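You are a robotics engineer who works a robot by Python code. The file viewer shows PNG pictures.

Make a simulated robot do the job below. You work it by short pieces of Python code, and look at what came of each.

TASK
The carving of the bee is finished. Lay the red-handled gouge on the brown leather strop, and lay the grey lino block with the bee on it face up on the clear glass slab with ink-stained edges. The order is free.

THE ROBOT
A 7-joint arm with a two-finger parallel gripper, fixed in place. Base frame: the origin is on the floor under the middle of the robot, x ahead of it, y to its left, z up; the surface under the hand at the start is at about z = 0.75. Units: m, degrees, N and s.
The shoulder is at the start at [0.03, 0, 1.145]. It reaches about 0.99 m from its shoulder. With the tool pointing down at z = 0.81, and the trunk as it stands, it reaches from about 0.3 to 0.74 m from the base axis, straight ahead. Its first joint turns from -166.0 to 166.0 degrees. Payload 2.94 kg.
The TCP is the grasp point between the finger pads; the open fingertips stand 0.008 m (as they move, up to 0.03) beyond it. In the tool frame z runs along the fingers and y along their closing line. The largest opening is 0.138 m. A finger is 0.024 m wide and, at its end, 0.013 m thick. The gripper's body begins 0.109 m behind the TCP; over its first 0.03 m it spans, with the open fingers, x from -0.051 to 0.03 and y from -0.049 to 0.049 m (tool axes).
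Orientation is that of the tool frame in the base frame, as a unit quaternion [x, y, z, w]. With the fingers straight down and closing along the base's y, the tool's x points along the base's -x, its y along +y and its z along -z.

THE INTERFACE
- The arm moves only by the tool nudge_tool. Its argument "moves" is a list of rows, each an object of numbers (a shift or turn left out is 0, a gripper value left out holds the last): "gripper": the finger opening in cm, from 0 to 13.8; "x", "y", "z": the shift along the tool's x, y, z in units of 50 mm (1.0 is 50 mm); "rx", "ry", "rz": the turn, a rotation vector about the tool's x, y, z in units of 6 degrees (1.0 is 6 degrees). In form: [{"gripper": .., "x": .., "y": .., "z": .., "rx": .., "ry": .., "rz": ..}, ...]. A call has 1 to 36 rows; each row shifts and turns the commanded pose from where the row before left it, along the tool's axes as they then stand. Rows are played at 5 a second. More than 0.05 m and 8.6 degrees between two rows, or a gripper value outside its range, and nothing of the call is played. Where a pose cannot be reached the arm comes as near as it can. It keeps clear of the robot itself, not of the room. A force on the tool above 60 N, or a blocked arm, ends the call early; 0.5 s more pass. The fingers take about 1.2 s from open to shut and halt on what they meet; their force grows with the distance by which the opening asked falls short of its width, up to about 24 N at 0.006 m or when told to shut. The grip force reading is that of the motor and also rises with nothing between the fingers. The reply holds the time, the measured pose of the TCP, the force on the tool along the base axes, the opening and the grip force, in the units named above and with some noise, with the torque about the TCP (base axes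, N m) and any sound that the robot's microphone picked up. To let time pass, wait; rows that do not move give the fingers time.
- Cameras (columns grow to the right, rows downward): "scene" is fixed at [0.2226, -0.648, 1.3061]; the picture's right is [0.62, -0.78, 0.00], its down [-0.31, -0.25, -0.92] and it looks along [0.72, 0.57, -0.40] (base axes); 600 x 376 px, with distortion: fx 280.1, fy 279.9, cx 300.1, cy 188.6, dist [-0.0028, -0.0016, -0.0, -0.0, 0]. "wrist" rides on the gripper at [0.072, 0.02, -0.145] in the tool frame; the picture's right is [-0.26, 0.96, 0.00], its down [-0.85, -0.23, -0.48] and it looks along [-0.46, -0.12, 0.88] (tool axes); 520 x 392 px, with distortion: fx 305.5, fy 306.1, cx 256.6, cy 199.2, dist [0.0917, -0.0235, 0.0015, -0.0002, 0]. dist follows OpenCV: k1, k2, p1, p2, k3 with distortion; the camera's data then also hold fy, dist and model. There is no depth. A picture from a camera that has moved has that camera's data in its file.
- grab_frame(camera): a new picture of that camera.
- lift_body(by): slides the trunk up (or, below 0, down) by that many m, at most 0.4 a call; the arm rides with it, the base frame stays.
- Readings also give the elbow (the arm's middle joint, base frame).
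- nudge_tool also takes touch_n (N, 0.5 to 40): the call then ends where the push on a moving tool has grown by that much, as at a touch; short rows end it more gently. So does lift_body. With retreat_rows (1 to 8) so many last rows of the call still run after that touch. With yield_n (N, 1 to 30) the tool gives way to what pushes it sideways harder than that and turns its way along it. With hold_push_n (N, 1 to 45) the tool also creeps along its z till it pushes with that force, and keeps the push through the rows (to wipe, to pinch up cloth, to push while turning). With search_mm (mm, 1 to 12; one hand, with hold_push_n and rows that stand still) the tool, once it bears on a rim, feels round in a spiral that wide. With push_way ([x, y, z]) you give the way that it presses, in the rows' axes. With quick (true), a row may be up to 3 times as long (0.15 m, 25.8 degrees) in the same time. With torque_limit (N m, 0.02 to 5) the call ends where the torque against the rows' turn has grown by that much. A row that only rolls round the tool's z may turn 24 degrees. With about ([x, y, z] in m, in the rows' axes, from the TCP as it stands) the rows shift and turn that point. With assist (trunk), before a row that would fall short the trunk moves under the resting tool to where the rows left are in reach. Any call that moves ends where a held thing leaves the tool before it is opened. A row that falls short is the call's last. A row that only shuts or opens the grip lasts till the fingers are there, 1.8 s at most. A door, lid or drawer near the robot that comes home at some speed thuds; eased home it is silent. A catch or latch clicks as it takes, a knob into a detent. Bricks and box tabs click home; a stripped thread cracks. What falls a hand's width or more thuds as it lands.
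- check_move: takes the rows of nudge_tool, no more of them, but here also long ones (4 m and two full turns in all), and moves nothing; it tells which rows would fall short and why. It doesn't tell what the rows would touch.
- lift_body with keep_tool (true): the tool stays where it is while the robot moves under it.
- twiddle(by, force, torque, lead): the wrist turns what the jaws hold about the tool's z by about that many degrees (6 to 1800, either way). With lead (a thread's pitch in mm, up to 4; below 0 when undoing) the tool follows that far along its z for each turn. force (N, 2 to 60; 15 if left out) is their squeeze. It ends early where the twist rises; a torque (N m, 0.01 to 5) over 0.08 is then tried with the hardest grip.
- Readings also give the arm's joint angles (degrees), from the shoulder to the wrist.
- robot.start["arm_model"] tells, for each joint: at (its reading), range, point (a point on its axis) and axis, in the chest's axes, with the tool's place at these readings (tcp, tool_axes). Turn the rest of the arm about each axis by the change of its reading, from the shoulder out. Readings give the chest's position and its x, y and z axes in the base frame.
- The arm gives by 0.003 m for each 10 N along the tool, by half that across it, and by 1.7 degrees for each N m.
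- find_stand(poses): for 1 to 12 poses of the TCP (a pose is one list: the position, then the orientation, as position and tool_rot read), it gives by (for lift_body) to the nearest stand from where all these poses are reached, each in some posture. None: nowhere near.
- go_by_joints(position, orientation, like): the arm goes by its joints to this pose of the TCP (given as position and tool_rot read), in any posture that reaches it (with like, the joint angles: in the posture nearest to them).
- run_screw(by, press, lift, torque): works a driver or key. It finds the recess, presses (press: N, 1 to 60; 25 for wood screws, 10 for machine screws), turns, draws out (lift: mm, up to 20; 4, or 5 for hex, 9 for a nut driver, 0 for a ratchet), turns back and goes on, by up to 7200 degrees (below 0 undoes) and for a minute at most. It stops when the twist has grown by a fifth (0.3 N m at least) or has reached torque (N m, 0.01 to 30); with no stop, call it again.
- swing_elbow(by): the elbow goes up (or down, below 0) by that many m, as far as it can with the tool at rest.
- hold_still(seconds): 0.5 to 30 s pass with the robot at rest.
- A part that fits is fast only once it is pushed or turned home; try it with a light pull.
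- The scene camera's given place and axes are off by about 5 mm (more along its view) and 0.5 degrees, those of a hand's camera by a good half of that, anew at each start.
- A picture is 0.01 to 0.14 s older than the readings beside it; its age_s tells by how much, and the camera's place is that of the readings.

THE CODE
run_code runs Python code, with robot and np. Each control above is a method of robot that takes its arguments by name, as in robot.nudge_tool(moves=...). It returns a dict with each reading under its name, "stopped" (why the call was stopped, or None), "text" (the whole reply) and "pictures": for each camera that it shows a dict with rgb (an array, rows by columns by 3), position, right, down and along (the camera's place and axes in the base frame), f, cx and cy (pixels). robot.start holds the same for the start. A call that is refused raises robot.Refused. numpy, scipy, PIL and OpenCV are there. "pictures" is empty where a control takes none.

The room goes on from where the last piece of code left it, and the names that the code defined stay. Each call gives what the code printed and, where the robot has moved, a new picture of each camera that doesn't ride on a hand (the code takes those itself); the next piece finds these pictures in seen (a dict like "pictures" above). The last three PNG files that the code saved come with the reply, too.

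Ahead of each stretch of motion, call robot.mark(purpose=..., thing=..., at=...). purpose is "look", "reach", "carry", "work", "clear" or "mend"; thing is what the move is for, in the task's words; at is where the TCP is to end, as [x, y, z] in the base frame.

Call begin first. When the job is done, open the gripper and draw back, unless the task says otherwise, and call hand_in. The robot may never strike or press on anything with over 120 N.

Request:
begin()

```text
The code runs in /workdir/runs/start0.
time_s: 0.0
position: [0.3996, 0.3199, 0.9957]
tool_rot: [0.0, 1.0, 0.0, 0.0]
contact_force: [0.1, 0.1, -0.7]
torque: [0.01, -0.02, 0.02]
width: 0.1381
gripper_force: 0.0
joint angles: [-36.1, 26.3, 6.3, 101.3, -3.5, 52.6, 43.8]
elbow: [0.1857, 0.1153, 1.4527]
trunk travel left (down, up): [-0.365, 0.089]
chest position: [0.0003, 0.0002, 1.1443]
chest axes: [[1.0, -0.0002, 0.0], [0.0002, 1.0, 0.0], [0.0, 0.0, 1.0]]
at 0 s; pictures: scene
```

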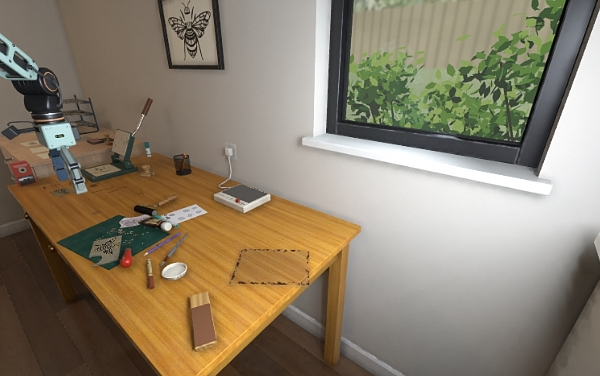

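```python
import numpy as np, cv2
from PIL import Image
print(robot.start.keys())
print(robot.start['arm_model'])
s=robot.grab_frame(camera='scene'); w=robot.grab_frame(camera='wrist')
print(s['text']); print(w['text'])
S=s['pictures']['scene']; W=w['pictures']['wrist']
print({k:v for k,v in S.items() if k!='rgb'})
print({k:v for k,v in W.items() if k!='rgb'})
def crop(P,box,sc,name):
    im=Image.fromarray(np.asarray(P['rgb']).astype(np.uint8)).crop(box)
    im=im.resize((im.width*sc,im.height*sc),Image.BICUBIC); im.save(name)
crop(S,(40,180,220,300),7,'a.png')
crop(S,(150,220,330,370),6,'b.png')
crop(W,(0,0,520,392),2,'c.png')
```

```text
dict_keys(['stopped', 'text', 'time_s', 'position', 'tool_rot', 'contact_force', 'torque', 'width', 'gripper_force', 'joint angles', 'elbow', 'trunk travel left (down, up)', 'chest position', 'chest axes', 'pictures', 'arm_model'])
{'at': [-36.07, 26.27, 6.26, 101.31, -3.5, 52.6, 43.82], 'range': [[-164.0, 164.0], [-84.0, 118.0], [-147.0, 147.0], [2.0, 147.0], [-164.0, 164.0], [-115.0, 115.0], [-172.0, 172.0]], 'point': [[0.03, 0.0, -0.14], [0.03, 0.0, 0.0], [0.0687, 0.0282, 0.0968], [0.1813, 0.1148, 0.3078], [0.2619, 0.1892, 0.2669], [0.3984, 0.3201, 0.1223], [0.3984, 0.3201, 0.0523]], 'axis': [[0.0, 0.0, -1.0], [-0.5887, 0.8083, 0.0], [0.3578, 0.2606, 0.8967], [-0.6642, 0.746, 0.0483], [0.5734, 0.5499, -0.6073], [-0.6922, 0.7217, -0.0002], [0.0001, -0.0001, -1.0]], 'slides': [False, False, False, False, False, False, False], 'tcp': [0.3984, 0.3201, -0.1497], 'tool_axes': [[-1.0, 0.0003, -0.0001], [0.0003, 1.0, -0.0001], [0.0001, -0.0001, -1.0]]}
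taken
taken
{'position': array([ 0.2226, -0.648 ,  1.3061]), 'right': array([ 0.6202, -0.7844,  0.    ]), 'down': array([-0.3117, -0.2465, -0.9177]), 'along': array([ 0.7198,  0.5692, -0.3974]), 'f': 280.1, 'cx': 300.1, 'cy': 188.6, 'fy': 279.9, 'dist': array([-0.0028, -0.0016, -0.    , -0.    ,  0.    ]), 'model': 'radial', 'age_s': 0.044}
{'position': array([0.3262, 0.3391, 1.1397]), 'right': array([ 2.617e-01,  9.651e-01, -3.000e-04]), 'down': array([ 0.8481, -0.2299,  0.4773]), 'along': array([ 0.4606, -0.1252, -0.8787]), 'f': 305.5, 'cx': 256.6, 'cy': 199.2, 'fy': 306.1, 'dist': array([ 0.0917, -0.0235,  0.0015, -0.0002,  0.    ]), 'model': 'radial', 'age_s': 0.046}
at 0 s; pictures: a.png, b.png, c.png
```

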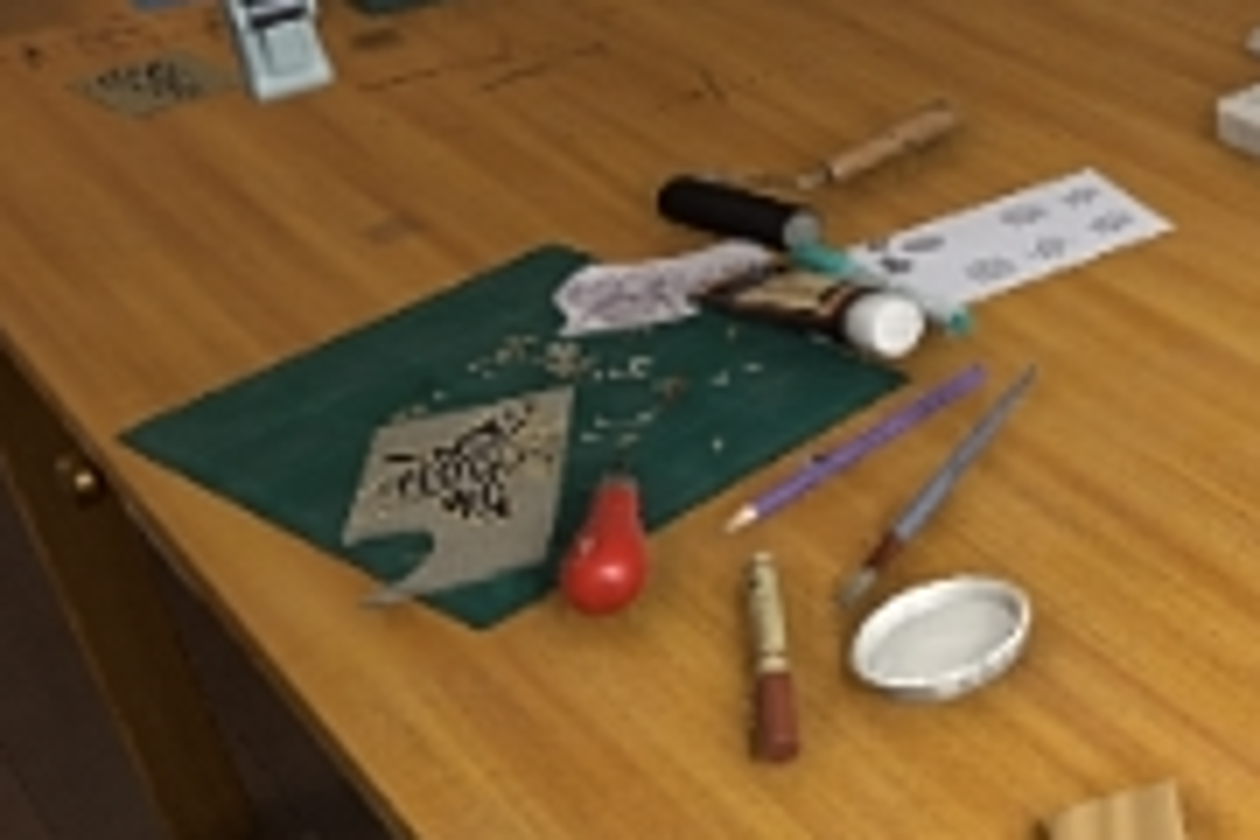

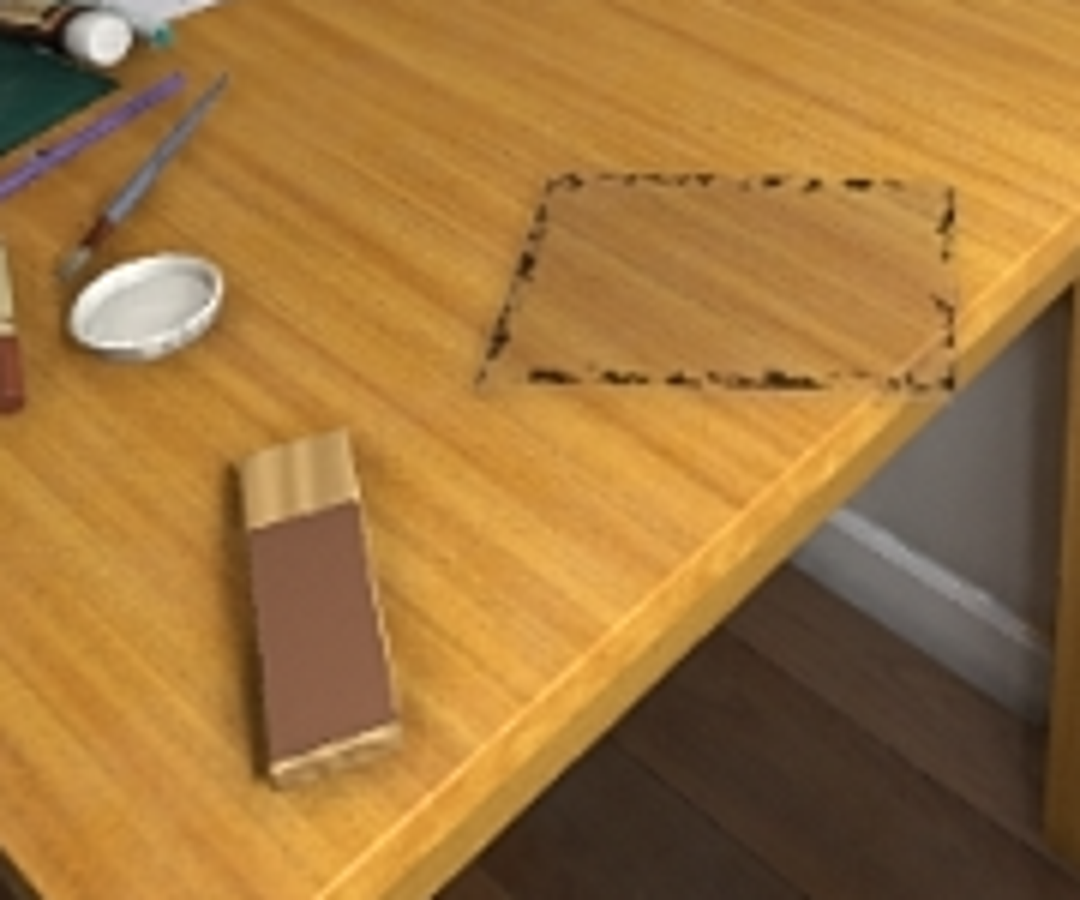

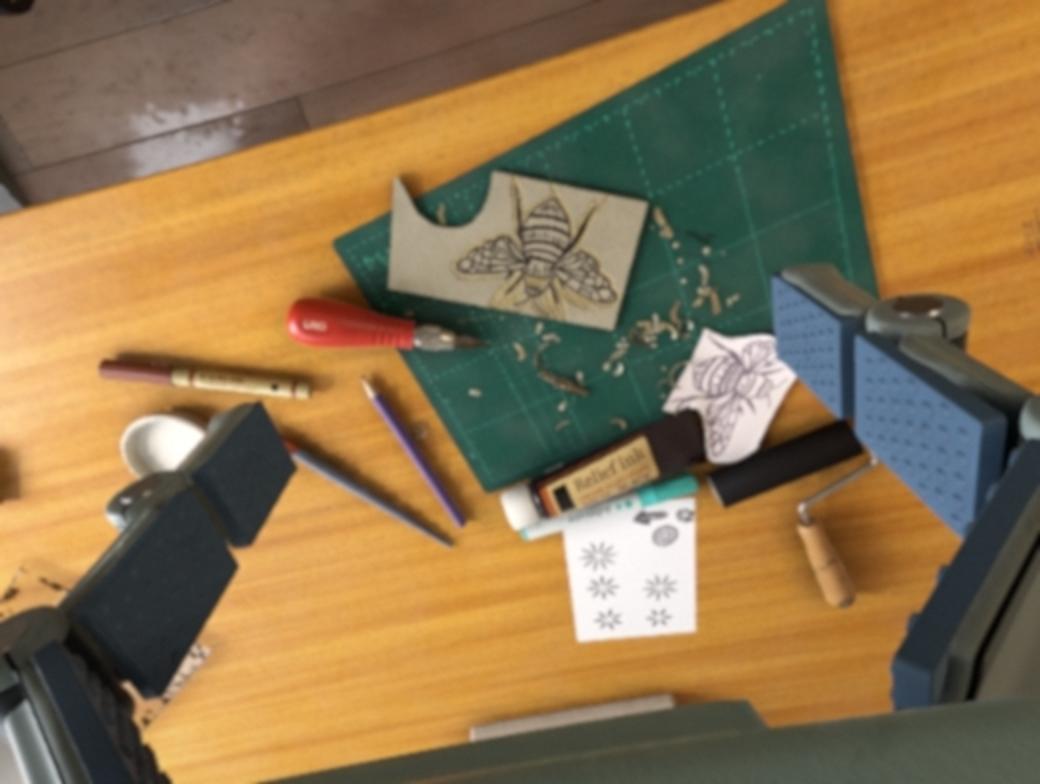

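```python
from scipy.spatial.transform import Rotation as Rot
def KD(P):
    return np.array([[P['f'],0,P['cx']],[0,P.get('fy',P['f']),P['cy']],[0,0,1.]]), np.array(P['dist'],float)
def Rc(P):
    M=np.array([P['right'],P['down'],P['along']],float); u,_,vt=np.linalg.svd(M); return u@vt
def ray(P,uv):
    K,D=KD(P); n=cv2.undistortPoints(np.array([[uv]],float),K,D)[0,0]
    d=Rc(P).T@np.array([n[0],n[1],1]); return np.array(P['position'],float),d/np.linalg.norm(d)
def onz(P,uv,z):
    o,d=ray(P,uv); return o+d*(z-o[2])/d[2]
def proj(P,X):
    K,D=KD(P); X=np.atleast_2d(np.array(X,float)); c=(X-np.array(P['position']))@Rc(P).T
    return cv2.projectPoints(c,np.zeros(3),np.zeros(3),K,D)[0][:,0]
def tri(*obs):
    A=np.zeros((3,3));b=np.zeros(3);rs=[]
    for P,uv in obs:
        o,d=ray(P,uv);M=np.eye(3)-np.outer(d,d);A+=M;b+=M@o;rs.append((o,M))
    X=np.linalg.solve(A,b); return X,[round(float(np.linalg.norm(M@(X-o))),4) for o,M in rs]
def ortho(P,x0,x1,y0,y1,z,res,name=None,grid=0.05):
    # picture: up = +x, left = +y
    xs=np.arange(x1,x0,-res); ys=np.arange(y1,y0,-res)
    XX,YY=np.meshgrid(xs,ys,indexing='ij')
    uv=proj(P,np.stack([XX.ravel(),YY.ravel(),np.full(XX.size,z)],1)).reshape(*XX.shape,2).astype(np.float32)
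    im=cv2.remap(np.asarray(P['rgb']).astype(np.uint8),uv[...,0],uv[...,1],cv2.INTER_CUBIC)
    im=np.ascontiguousarray(im)
    if grid:
        ov=im.copy()
        for x in np.arange(np.ceil(x0/grid)*grid,x1,grid):
            r=int(round((x1-x)/res)); cv2.line(ov,(0,r),(im.shape[1],r),(255,255,255),1); cv2.putText(im,'%.2f'%x,(2,r-2),0,0.45,(0,0,255),1); cv2.putText(ov,'%.2f'%x,(2,r-2),0,0.45,(0,0,255),1)
        for y in np.arange(np.ceil(y0/grid)*grid,y1,grid):
            c=int(round((y1-y)/res)); cv2.line(ov,(c,0),(c,im.shape[0]),(255,255,255),1); cv2.putText(im,'%.2f'%y,(c+2,12),0,0.45,(0,0,255),1); cv2.putText(ov,'%.2f'%y,(c+2,12),0,0.45,(0,0,255),1)
        im=cv2.addWeighted(im,0.7,ov,0.3,0)
    if name: Image.fromarray(im).save(name)
    return im
def A_(u,v): return (40+(u+.5)/7-.5,180+(v+.5)/7-.5)
def B_(u,v): return (150+(u+.5)/6-.5,220+(v+.5)/6-.5)
def C_(u,v): return ((u+.5)/2-.5,(v+.5)/2-.5)
pairs={'blk tip':((362,604),(398,176)),'blk c2':((548,558),(388,288)),'blk c3':((575,385),(613,329)),'blk c4':((378,428),(648,201)),'blk c5':((343,543),(494,171)),
'mat1':((480,630),(333,242)),'mat2':((910,379),(487,492)),'penciltip':((724,532),(362,377)),'brush end':((1036,364),(453,545)),'paper':((1176,227),(578,641)),'paper2':((1090,167),(696,631)),'gouge ferrule':((619,480),(415,336))}
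for k,(a,c) in pairs.items():
    X,r=tri((S,A_(*a)),(W,C_(*c))); print(k,X.round(4),r,onz(W,C_(*c),.755).round(4),onz(S,A_(*a),.755).round(4))
for k,b in {'s1':(250,531),'s2':(358,501),'s3':(393,722),'s4':(271,762),'w1':(240,458),'w2':(347,429)}.items(): print(k,onz(S,B_(*b),.768).round(4))
for k,b in {'g1':(548,175),'g2':(955,183),'g3':(957,392),'g4':(475,388)}.items(): print(k,onz(S,B_(*b),.756).round(4))
ortho(S,0.25,1.0,-0.45,0.55,0.753,0.001,'a.png')
ortho(W,0.28,0.62,0.05,0.45,0.755,0.0004,'b.png')
crop(S,(0,130,170,220),7,'c.png')
```

```text
blk tip [0.3645 0.2591 0.7627] [0.0, 0.0] [0.3653 0.2575 0.755 ] [0.3665 0.2719 0.755 ]
blk c2 [0.426  0.2294 0.7634] [0.0006, 0.0006] [0.4276 0.227  0.755 ] [0.4298 0.2432 0.755 ]
blk c3 [0.4895 0.362  0.7675] [0.0011, 0.0011] [0.4938 0.3627 0.755 ] [0.4969 0.3861 0.755 ]
blk c4 [0.4151 0.396  0.7678] [0.0, 0.0] [0.4181 0.398  0.755 ] [0.4197 0.4208 0.755 ]
blk c5 [0.3752 0.3137 0.763 ] [0.001, 0.001] [0.3772 0.3131 0.755 ] [0.3764 0.3278 0.755 ]
mat1 [0.3905 0.2063 0.7592] [0.0001, 0.0001] [0.3914 0.2048 0.755 ] [0.3917 0.213  0.755 ]
mat2 [0.5998 0.244  0.7614] [0.0021, 0.0021] [0.6019 0.2427 0.755 ] [0.6068 0.2566 0.755 ]
penciltip [0.4823 0.189  0.762 ] [0.0017, 0.0017] [0.4833 0.1865 0.755 ] [0.4876 0.2008 0.755 ]
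brush end [0.6444 0.2029 0.7626] [0.0039, 0.0039] [0.6457 0.201  0.755 ] [0.6552 0.2187 0.755 ]
paper [0.7794 0.2761 0.7607] [0.0038, 0.0038] [0.7802 0.2755 0.755 ] [0.7907 0.2909 0.755 ]
paper2 [0.7889 0.3781 0.7642] [0.0042, 0.0042] [0.7934 0.3784 0.755 ] [0.8047 0.402  0.755 ]
gouge ferrule [0.4597 0.2385 0.7788] [0.0042, 0.0042] [0.4637 0.2325 0.755 ] [0.4752 0.2809 0.755 ]
s1 [ 0.4579 -0.1239  0.768 ]
s2 [ 0.4947 -0.1448  0.768 ]
s3 [ 0.4408 -0.2423  0.768 ]
s4 [ 0.4046 -0.222   0.768 ]
w1 [ 0.4776 -0.0849  0.768 ]
w2 [ 0.5161 -0.1063  0.768 ]
g1 [ 0.7052 -0.0171  0.756 ]
g2 [ 0.8384 -0.1973  0.756 ]
g3 [ 0.7103 -0.2939  0.756 ]
g4 [ 0.5747 -0.1183  0.756 ]
at 0 s; pictures: a.png, b.png, c.png
```

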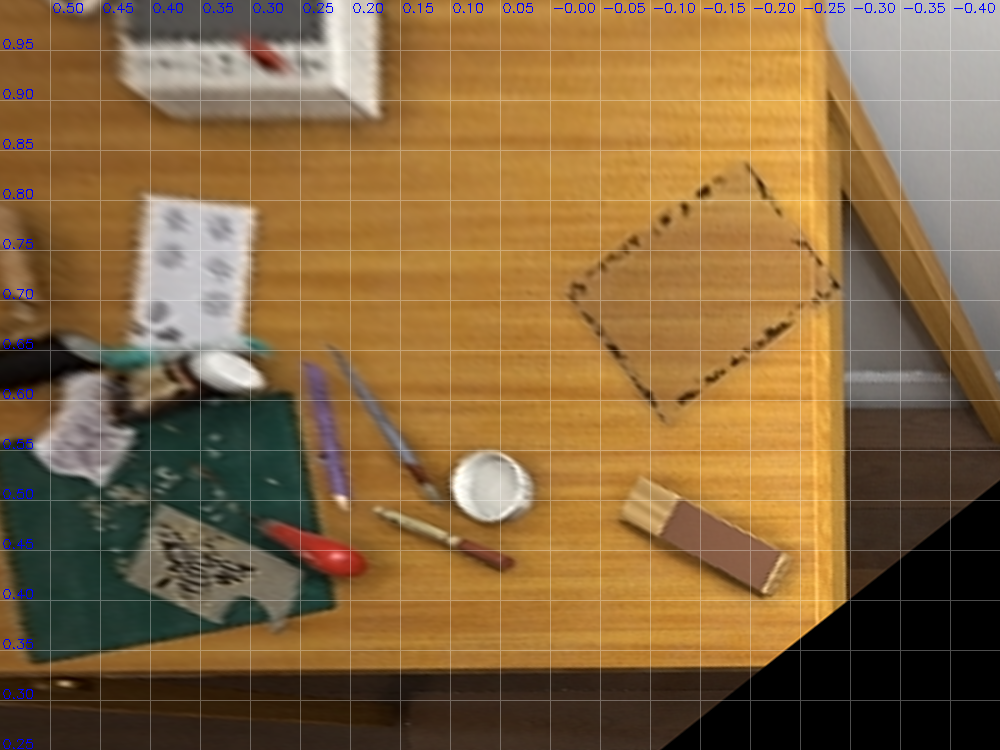

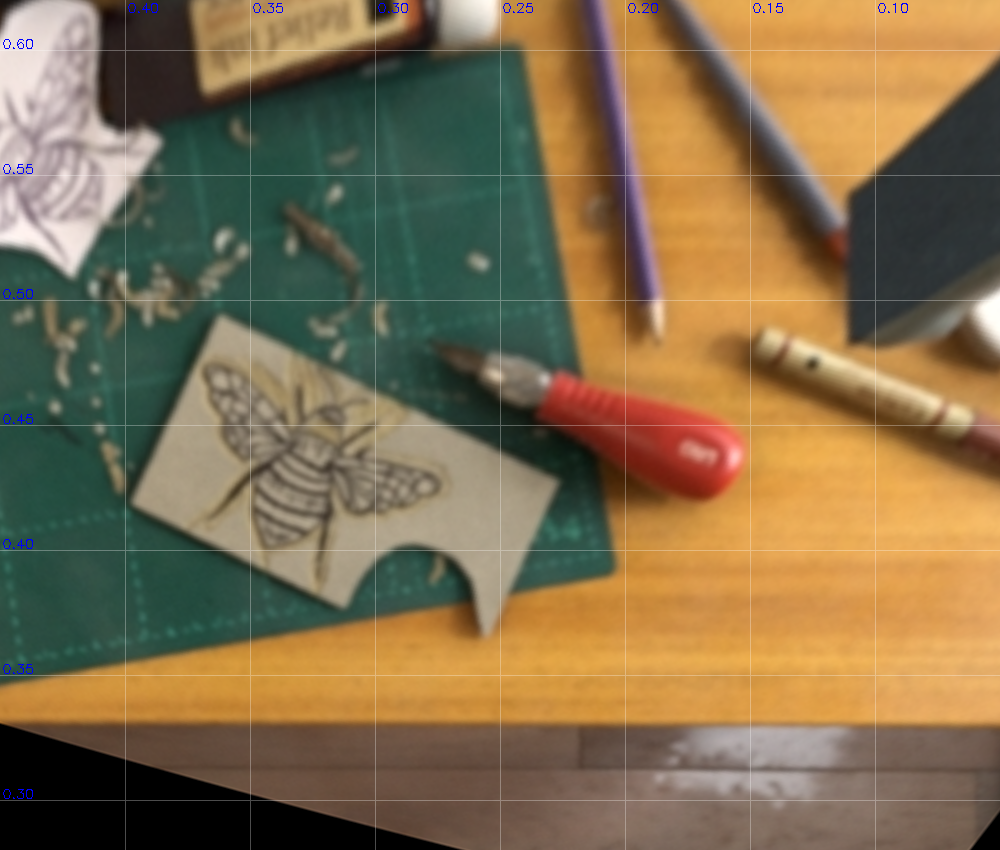

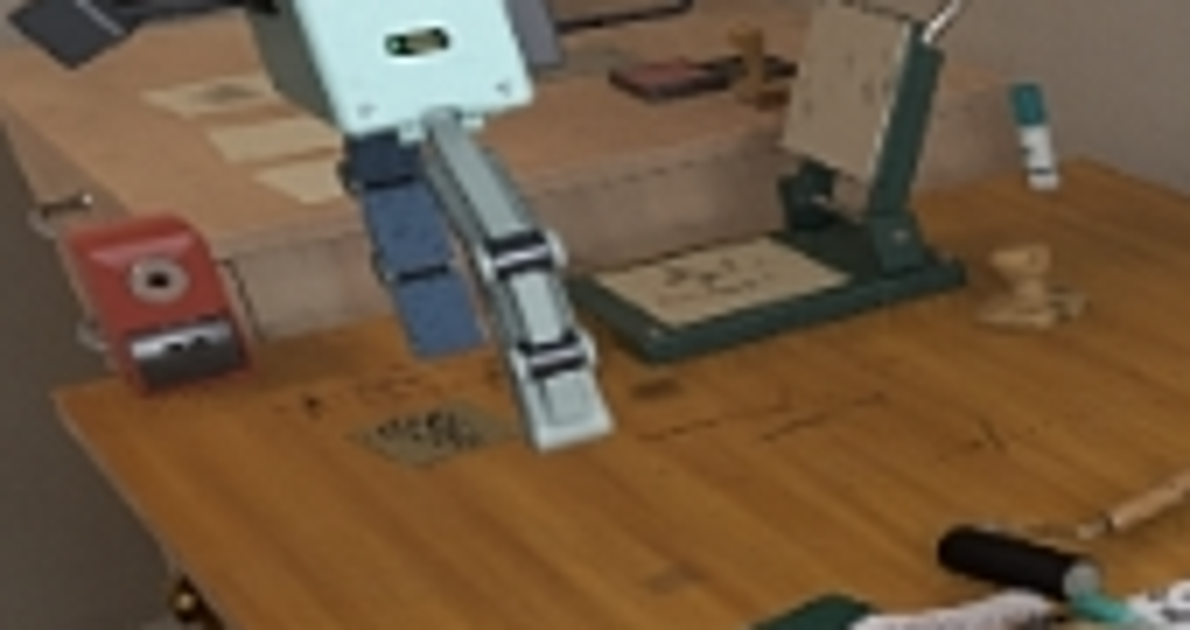

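```python
from scipy.spatial.transform import Slerp
from scipy.interpolate import CubicSpline
R0=Rot.from_quat([0,1,0,0])
def Ryaw(a): return Rot.from_euler('z',a,degrees=True)*R0
cmd={'p':np.array(robot.start['position'],float),'R':Rot.from_quat(robot.start['tool_rot']),'g':13.8}
def rows_from(poses,grips=None):
    p,R=cmd['p'],cmd['R']; rows=[]
    for i,(q,Q) in enumerate(poses):
        d=R.inv().apply(q-p)/0.05; r=(R.inv()*Q).as_rotvec(degrees=True)/6
        row=dict(x=float(d[0]),y=float(d[1]),z=float(d[2]),rx=float(r[0]),ry=float(r[1]),rz=float(r[2]))
        if grips is not None and grips[i] is not None: row['gripper']=float(grips[i])
        rows.append(row); p,R=q,Q
    return rows
def bez(pts,t):
    P=np.array(pts,float)[None].repeat(len(t),0); t=t[:,None,None]
    while P.shape[1]>1: P=P[:,:-1]*(1-t)+P[:,1:]*t
    return P[:,0]
def plan(pts,Q,vmax=0.035,wmax=7.5,nmin=3,rot_span=(0,1)):
    t=np.linspace(0,1,400); C=bez([cmd['p']]+list(pts),t)
    s=np.r_[0,np.cumsum(np.linalg.norm(np.diff(C,axis=0),axis=1))]+t*1e-9; s/=s[-1]
    sl=Slerp([0,1],Rot.concatenate([cmd['R'],Q]))
    for n in range(nmin,37):
        k=(np.arange(n)+.5)/n; v=np.minimum(1,np.minimum(k,1-k)/0.25); u=np.cumsum(v)/v.sum()
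        ps=np.stack([np.interp(u,s,C[:,j]) for j in range(3)],1)
        ur=np.clip((u-rot_span[0])/(rot_span[1]-rot_span[0]),0,1)
        poses=[(ps[i],sl(ur[i])) for i in range(n)]
        rows=rows_from(poses)
        if max(np.linalg.norm([r['x'],r['y'],r['z']])*.05 for r in rows)<=vmax and max(np.linalg.norm([r['rx'],r['ry'],r['rz']])*6 for r in rows)<=wmax: return poses
    raise ValueError('too long')
def play(poses,grips=None,**kw):
    r=robot.nudge_tool(moves=rows_from(poses,grips),**kw)
    if r['stopped'] is None: cmd['p'],cmd['R']=np.array(poses[-1][0]),poses[-1][1]
    else: cmd['p'],cmd['R']=np.array(r['position'],float),Rot.from_quat(r['tool_rot'])
    print(r['text']); print('cmd',cmd['p'].round(4)); return r
for z in (0.766,0.772):
    print(onz(W,C_(288,321),z),onz(W,C_(415,336),z),onz(W,C_(490,344),z), onz(W,C_(315,298),z),onz(W,C_(310,346),z))
tgt=np.array([0.438,0.186,0.865])
poses=plan([[0.43,0.21,0.96],tgt],Ryaw(67.5))
print(len(poses),robot.check_move(moves=rows_from(poses))['text'])
print(robot.find_stand(poses=[[0.438,0.186,0.785,*Ryaw(67.5).as_quat()],[0.44,-0.2,0.80,*Ryaw(61).as_quat()],[0.43,0.32,0.777,*Ryaw(64.4).as_quat()],[0.707,-0.157,0.78,*Ryaw(126.5).as_quat()]]))
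```

```text
[0.42908156 0.16066458 0.766     ] [0.45976647 0.23554159 0.766     ] [0.47804878 0.28151611 0.766     ] [0.41919484 0.18358752 0.766     ] [0.44874664 0.16679752 0.766     ]
[0.42742973 0.16352948 0.772     ] [0.45762197 0.23720429 0.772     ] [0.47561075 0.28244066 0.772     ] [0.41770175 0.18608438 0.772     ] [0.44677907 0.16956395 0.772     ]
13 every row is in reach
{'stopped': None, 'text': 'by: None', 'by': None, 'pictures': {}}
at 0 s; pictures: scene
```

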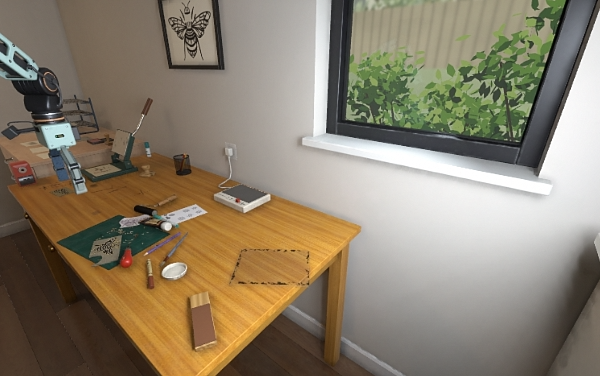

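```python
for p,a in [([0.438,0.186,0.785],67.5),([0.44,-0.2,0.80],61),([0.43,0.32,0.777],64.4),([0.707,-0.157,0.78],126.5),([0.707,-0.157,0.78],-53.5),([0.707,-0.157,0.78],37),([0.69,-0.15,0.78],126.5),([0.69,-0.15,0.78],-53.5),([0.707,-0.157,0.86],126.5),([0.707,-0.157,0.86],-53.5)]:
    print(p,a,robot.find_stand(poses=[[*p,*map(float,Ryaw(a).as_quat())]])['text'], '|', robot.check_move(moves=rows_from([(np.array(p),Ryaw(a))]))['text'])
```

```text
[0.438, 0.186, 0.785] 67.5 by: 0.0 | every row is in reach
[0.44, -0.2, 0.8] 61 by: 0.0 | every row is in reach
[0.43, 0.32, 0.777] 64.4 by: 0.0 | every row is in reach
[0.707, -0.157, 0.78] 126.5 by: None | every row is in reach
[0.707, -0.157, 0.78] -53.5 by: None | every row is in reach
[0.707, -0.157, 0.78] 37 by: None | every row is in reach
[0.69, -0.15, 0.78] 126.5 by: -0.1 | every row is in reach
[0.69, -0.15, 0.78] -53.5 by: -0.1 | every row is in reach
[0.707, -0.157, 0.86] 126.5 by: None | every row is in reach
[0.707, -0.157, 0.86] -53.5 by: None | every row is in reach
at 0 s; pictures: scene
```

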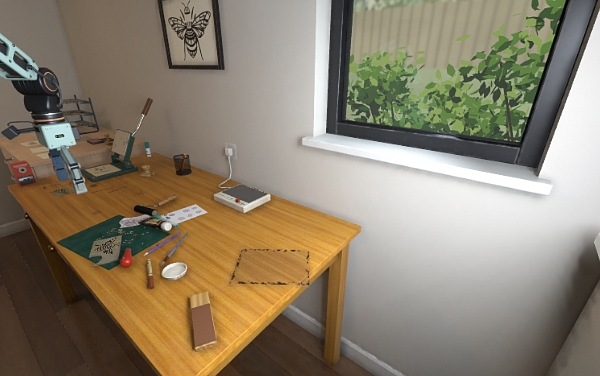

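```python
tgt=np.array([0.438,0.188,0.865])
poses=plan([[0.43,0.21,0.96],tgt],Ryaw(67.5))
robot.mark(purpose='reach',thing='red-handled gouge',at=[0.438,0.188,0.787])
n=len(poses)
r=play(poses,[13.8+(5.2-13.8)*min(1,(i+1)/(n-3)) for i in range(n)])
W2=robot.grab_frame(camera='wrist')['pictures']['wrist']; r2=r
S2=robot.grab_frame(camera='scene')['pictures']['scene']
crop(W2,(0,0,520,392),2,'a.png')
ortho(W2,0.33,0.55,0.10,0.42,0.766,0.0003,'b.png')
crop(S2,(40,180,220,300),7,'c.png')
```

```text
time_s: 2.9
position: [0.4365, 0.1881, 0.8643]
tool_rot: [-0.554, 0.832, 0.003, 0.002]
contact_force: [0.3, -0.2, -0.3]
torque: [-0.02, -0.04, 0.02]
width: 0.0519
gripper_force: 0.1
joint angles: [-11.3, 36.6, 16.3, 113.3, -17.7, 32.3, -27.7]
elbow: [0.2649, 0.0613, 1.415]
joints allow a turn about the tool's z of: [270.0, -180.0]
trunk travel left (down, up): [-0.365, 0.089]
chest position: [0.0003, 0.0001, 1.1443]
chest axes: [[1.0, 0.0, 0.0001], [0.0, 1.0, 0.0002], [-0.0001, -0.0002, 1.0]]
cmd [0.438 0.188 0.865]
at 3 s; pictures: scene, a.png, b.png, c.png
```

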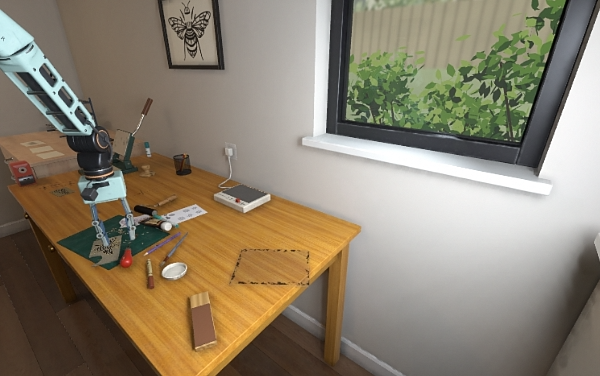

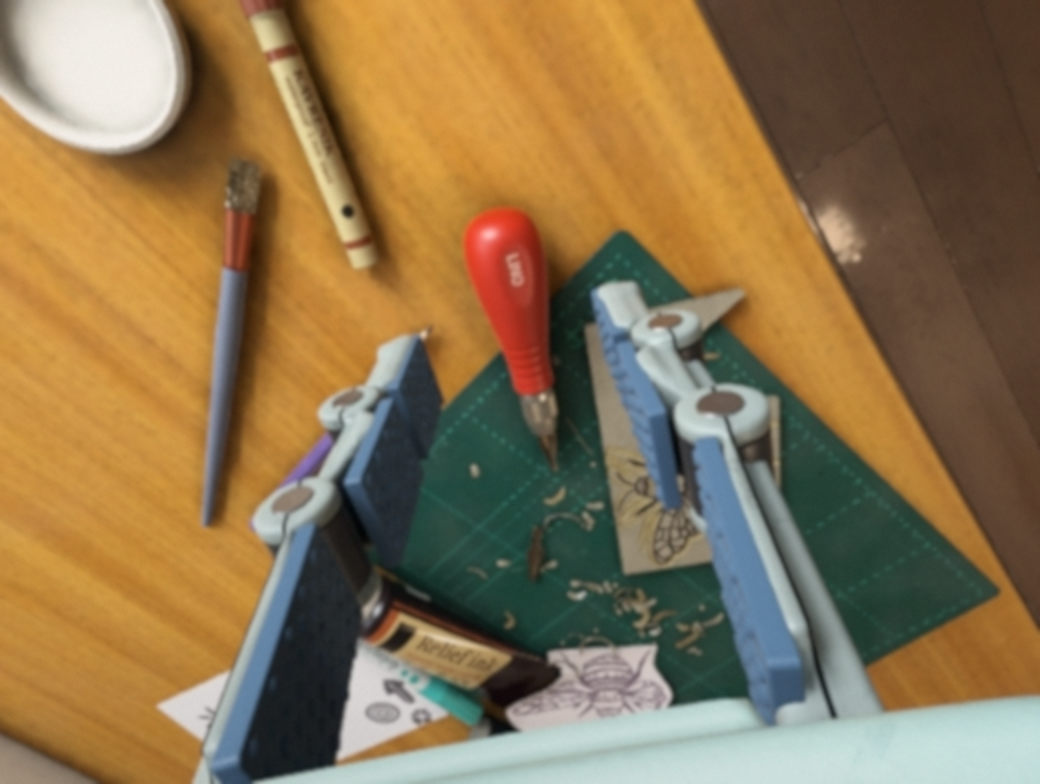

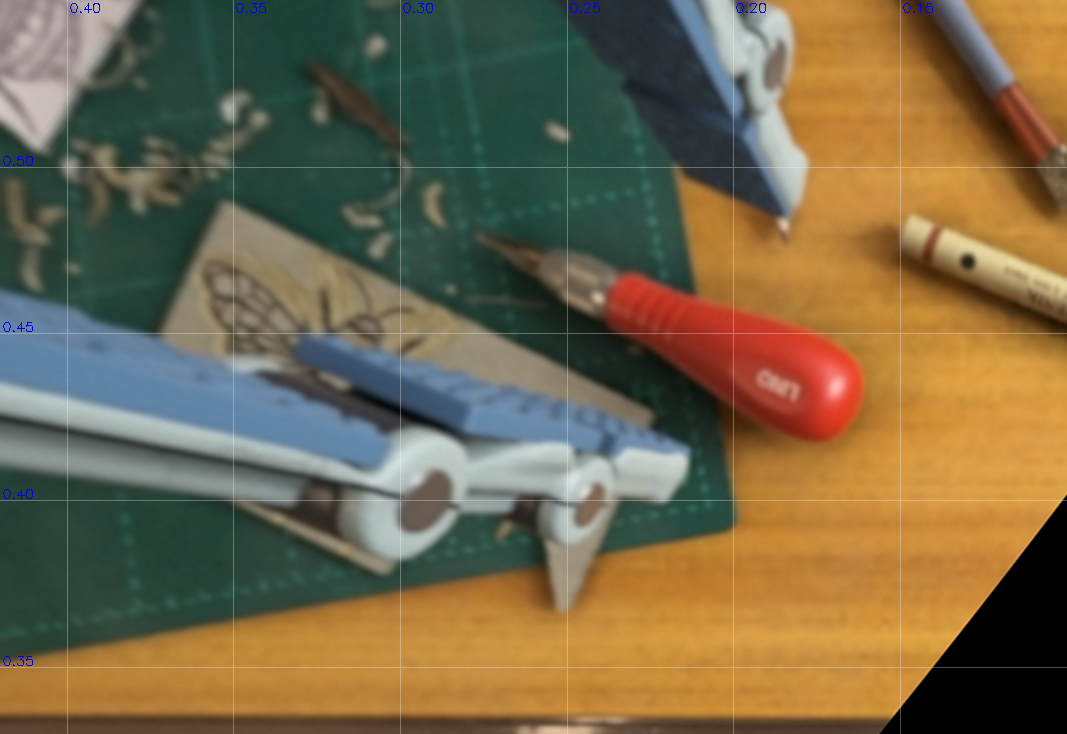

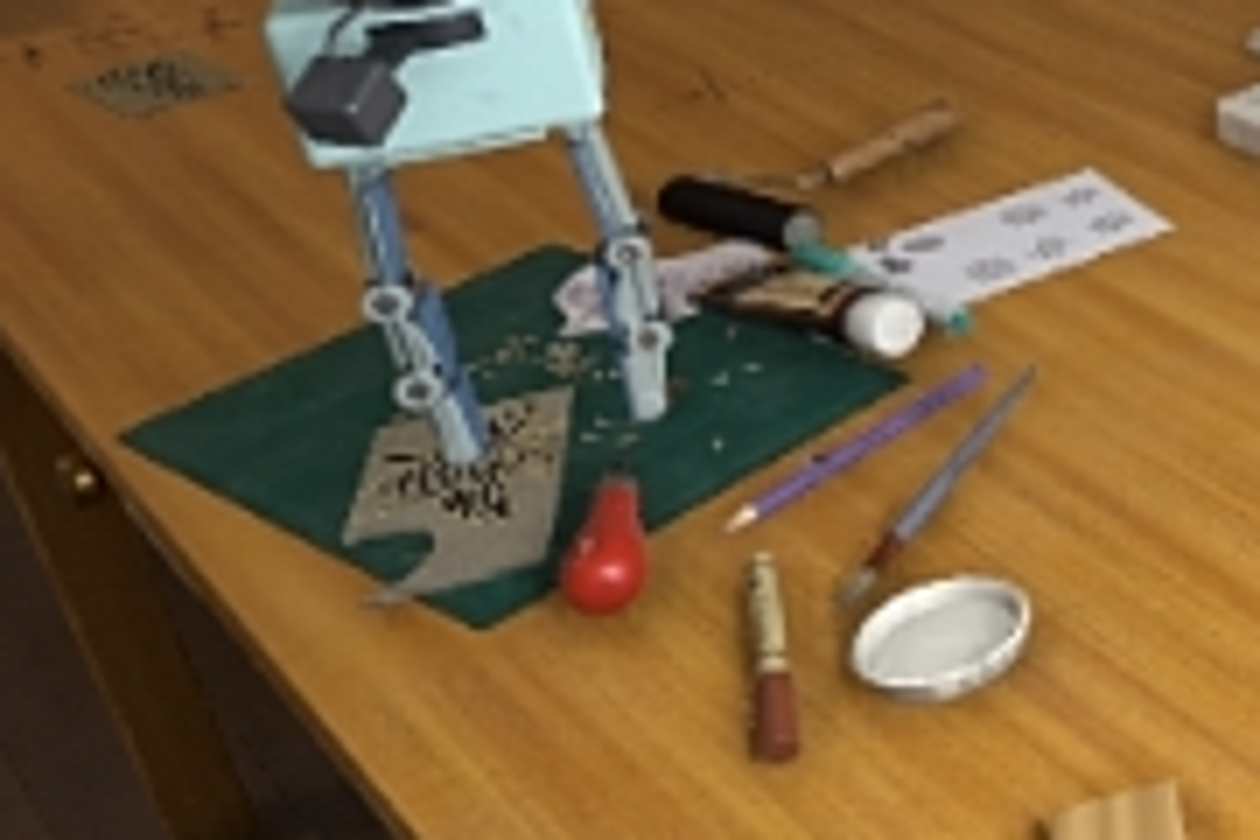

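```python
pp={'blk tip':((398,176),(748,290)),'blk c2':((388,288),(585,326)),'blk c3':((613,329),(624,574)),'blk c5':((494,171),(779,398)),'mat1':((333,242),(623,228)),'penciltip':((362,377),(431,326)),'brush end':((453,545),(206,526)),'paper':((578,641),(157,706)),'gtip':((490,344),(555,470)),'ferr':((415,336),(536,392)),'lino':((315,325),(515,270)),'chip':((474,392),(474,470)),'pendot':((294,385),(348,211))}
for k,(a,b) in pp.items():
    X,e=tri((W,C_(*a)),(W2,C_(*b))); print(k,X.round(4),e)
# fingertips in tool frame
def tool_ray(P,rd,uv):
    o,d=ray(P,uv); R=Rot.from_quat(rd['tool_rot']); return R.inv().apply(o-np.array(rd['position'])),R.inv().apply(d)
def on_y(P,rd,uv,y):
    o,d=tool_ray(P,rd,uv); return o+d*(y-o[1])/d[1]
print('left',on_y(W2,r2,C_(417,334),-.026),on_y(W2,r2,C_(443,402),-.026))
print('open',on_y(W,robot.start,C_(260,402),-.069),on_y(W,robot.start,C_(297,468),-.069),on_y(W,robot.start,C_(772,275),.069),on_y(W,robot.start,C_(777,355),.069))
a=ortho(W,0.33,0.62,0.10,0.45,0.754,0.0003,None,0); b=ortho(W2,0.33,0.62,0.10,0.45,0.754,0.0003,None,0)
Image.fromarray(cv2.addWeighted(a,.5,b,.5,0)).save('a.png')
crop(W2,(170,90,400,300),5,'b.png')
crop(S2,(40,175,90,205),20,'c.png')
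```

```text
blk tip [0.3646 0.2575 0.7559] [0.0006, 0.0006]
blk c2 [0.4271 0.2277 0.7573] [0.0001, 0.0001]
blk c3 [0.494  0.3627 0.7553] [0.0003, 0.0003]
blk c5 [0.3771 0.3132 0.7558] [0.0, 0.0]
mat1 [0.3916 0.2038 0.7522] [0.0002, 0.0002]
penciltip [0.4822 0.1868 0.7555] [0.0008, 0.0008]
brush end [0.6478 0.2001 0.7534] [0.0006, 0.0006]
paper [0.7835 0.2751 0.752 ] [0.0002, 0.0002]
gtip [0.4814 0.2805 0.7594] [0.0006, 0.0006]
ferr [0.46   0.236  0.7676] [0.0008, 0.0008]
lino [0.4315 0.183  0.782 ] [0.0003, 0.0003]
chip [0.5156 0.2584 0.7547] [0.0004, 0.0004]
pendot [0.482  0.1302 0.7383] [0.0013, 0.0013]
left [ 0.01310441 -0.026       0.02243829] [-0.01089976 -0.026       0.02330551]
open [ 0.01288436 -0.069       0.00432216] [-0.01019352 -0.069       0.00494385] [0.01139013 0.069      0.00682476] [-0.01135371  0.069       0.00721044]
at 3 s; pictures: a.png, b.png, c.png
```

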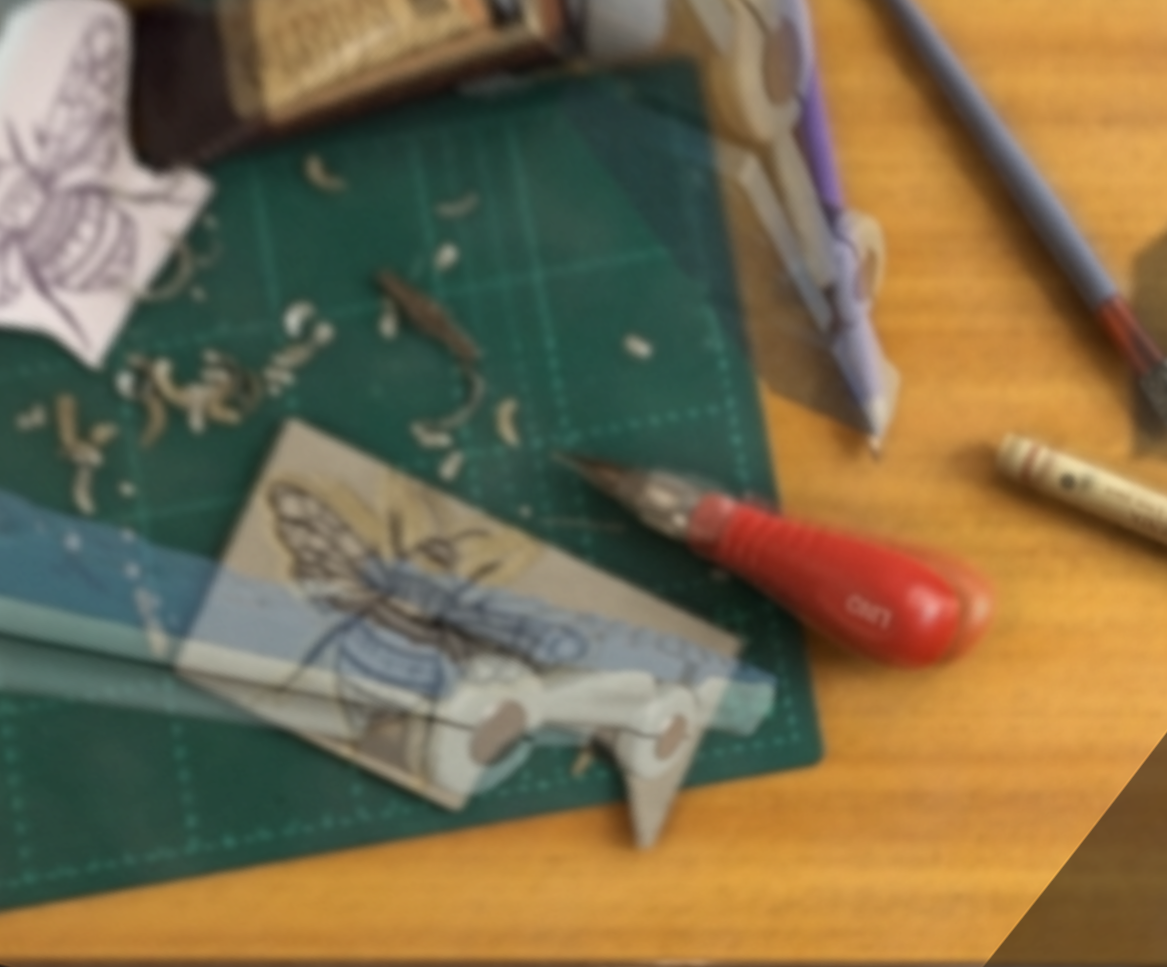

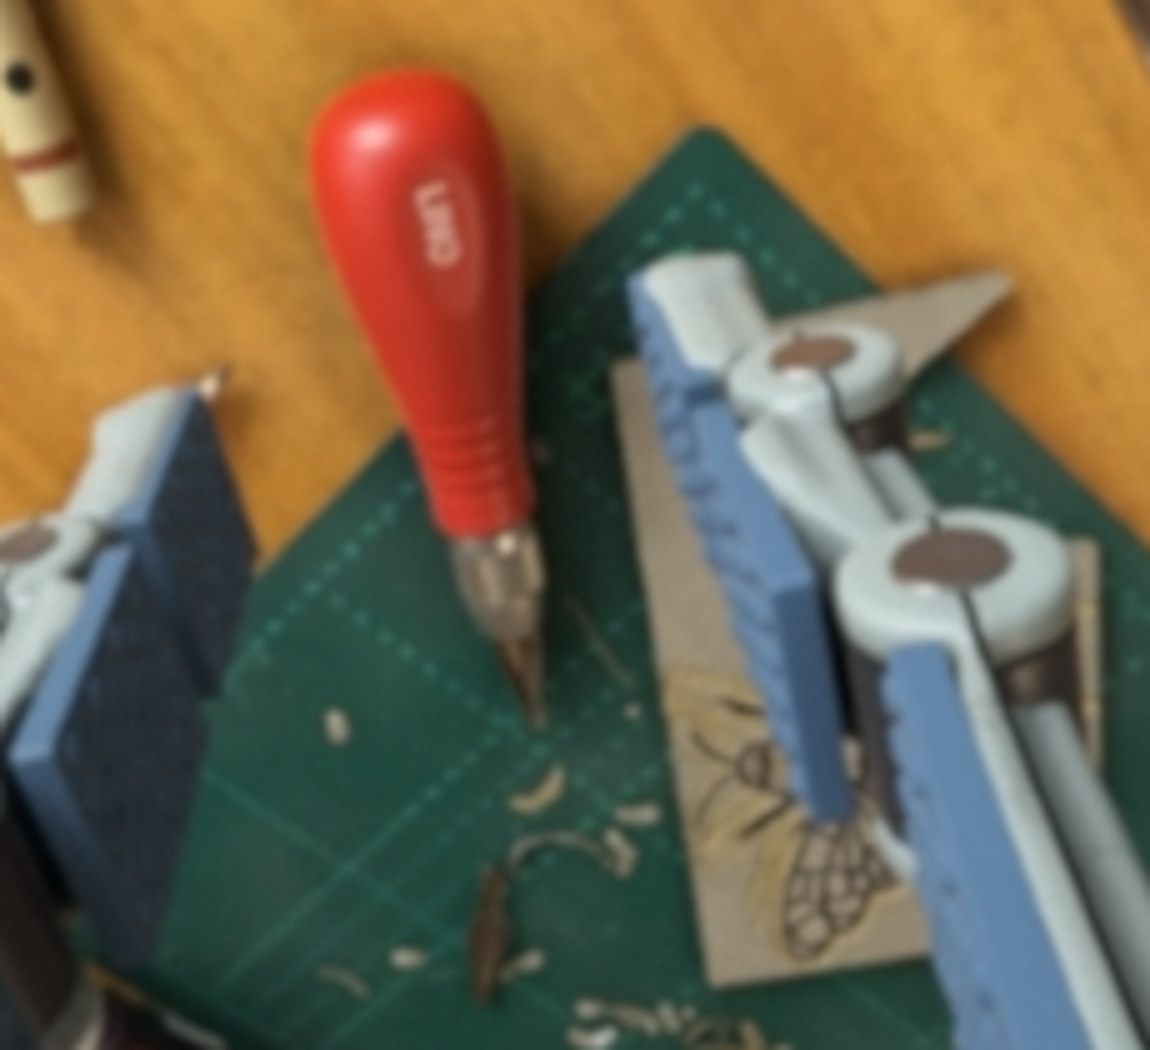

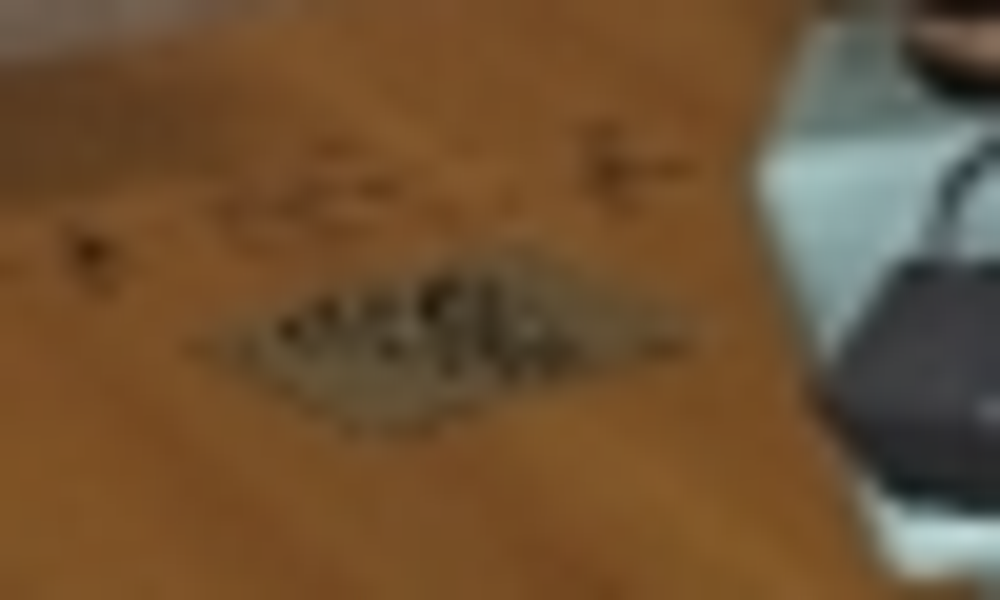

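```python
print(r2['tool_rot'],W2['position'])
cmd['p']=cmd['p']+np.array([-0.0012,0,-0.0007])
tgt=np.array([0.4398,0.186,0.786])
poses=plan([tgt],Ryaw(67.2),vmax=0.018)
r=play(poses,[4.6]*len(poses))
W3=robot.grab_frame(camera='wrist')['pictures']['wrist']; r3=r
crop(W3,(0,0,520,392),2,'a.png')
if r['stopped'] is None and np.linalg.norm(r['contact_force'])<3:
    r=play([(cmd['p'],cmd['R'])],[0])
    W4=robot.grab_frame(camera='wrist')['pictures']['wrist']; r4=r
    crop(W4,(0,0,520,392),2,'b.png')
crop(S2,(175,280,235,360),14,'c.png')
```

```text
[-0.554, 0.832, 0.003, 0.002] [0.3907 0.1282 1.0088]
time_s: 4.5
position: [0.4404, 0.1865, 0.7859]
tool_rot: [-0.555, 0.832, -0.001, 0.0]
contact_force: [-0.7, 0.3, 0.5]
torque: [0.0, 0.01, 0.02]
width: 0.0461
gripper_force: 0.0
joint angles: [-15.1, 47.2, 11.4, 111.0, -21.5, 23.9, -24.7]
elbow: [0.3049, 0.0806, 1.3647]
joints allow a turn about the tool's z of: [270.0, -180.0]
trunk travel left (down, up): [-0.365, 0.089]
chest position: [0.0004, 0.0002, 1.1443]
chest axes: [[1.0, 0.0, -0.0001], [0.0, 1.0, 0.0], [0.0001, 0.0, 1.0]]
cmd [0.4398 0.186  0.786 ]
time_s: 5.2
position: [0.4402, 0.1865, 0.7859]
tool_rot: [-0.555, 0.832, -0.002, 0.001]
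contact_force: [0.1, 0.2, 0.9]
mean force: [-0.25, -0.12, -0.16]
torque: [-0.04, -0.03, -0.03]
width: 0.0301
gripper_force: 23.5
joint angles: [-15.1, 47.2, 11.4, 111.0, -21.5, 23.9, -24.7]
elbow: [0.3049, 0.0806, 1.3647]
joints allow a turn about the tool's z of: [270.0, -180.0]
trunk travel left (down, up): [-0.365, 0.089]
chest position: [0.0003, 0.0002, 1.1443]
chest axes: [[1.0, 0.0, 0.0], [0.0, 1.0, 0.0], [0.0, 0.0, 1.0]]
cmd [0.4398 0.186  0.786 ]
at 5 s; pictures: scene, a.png, b.png, c.png
```

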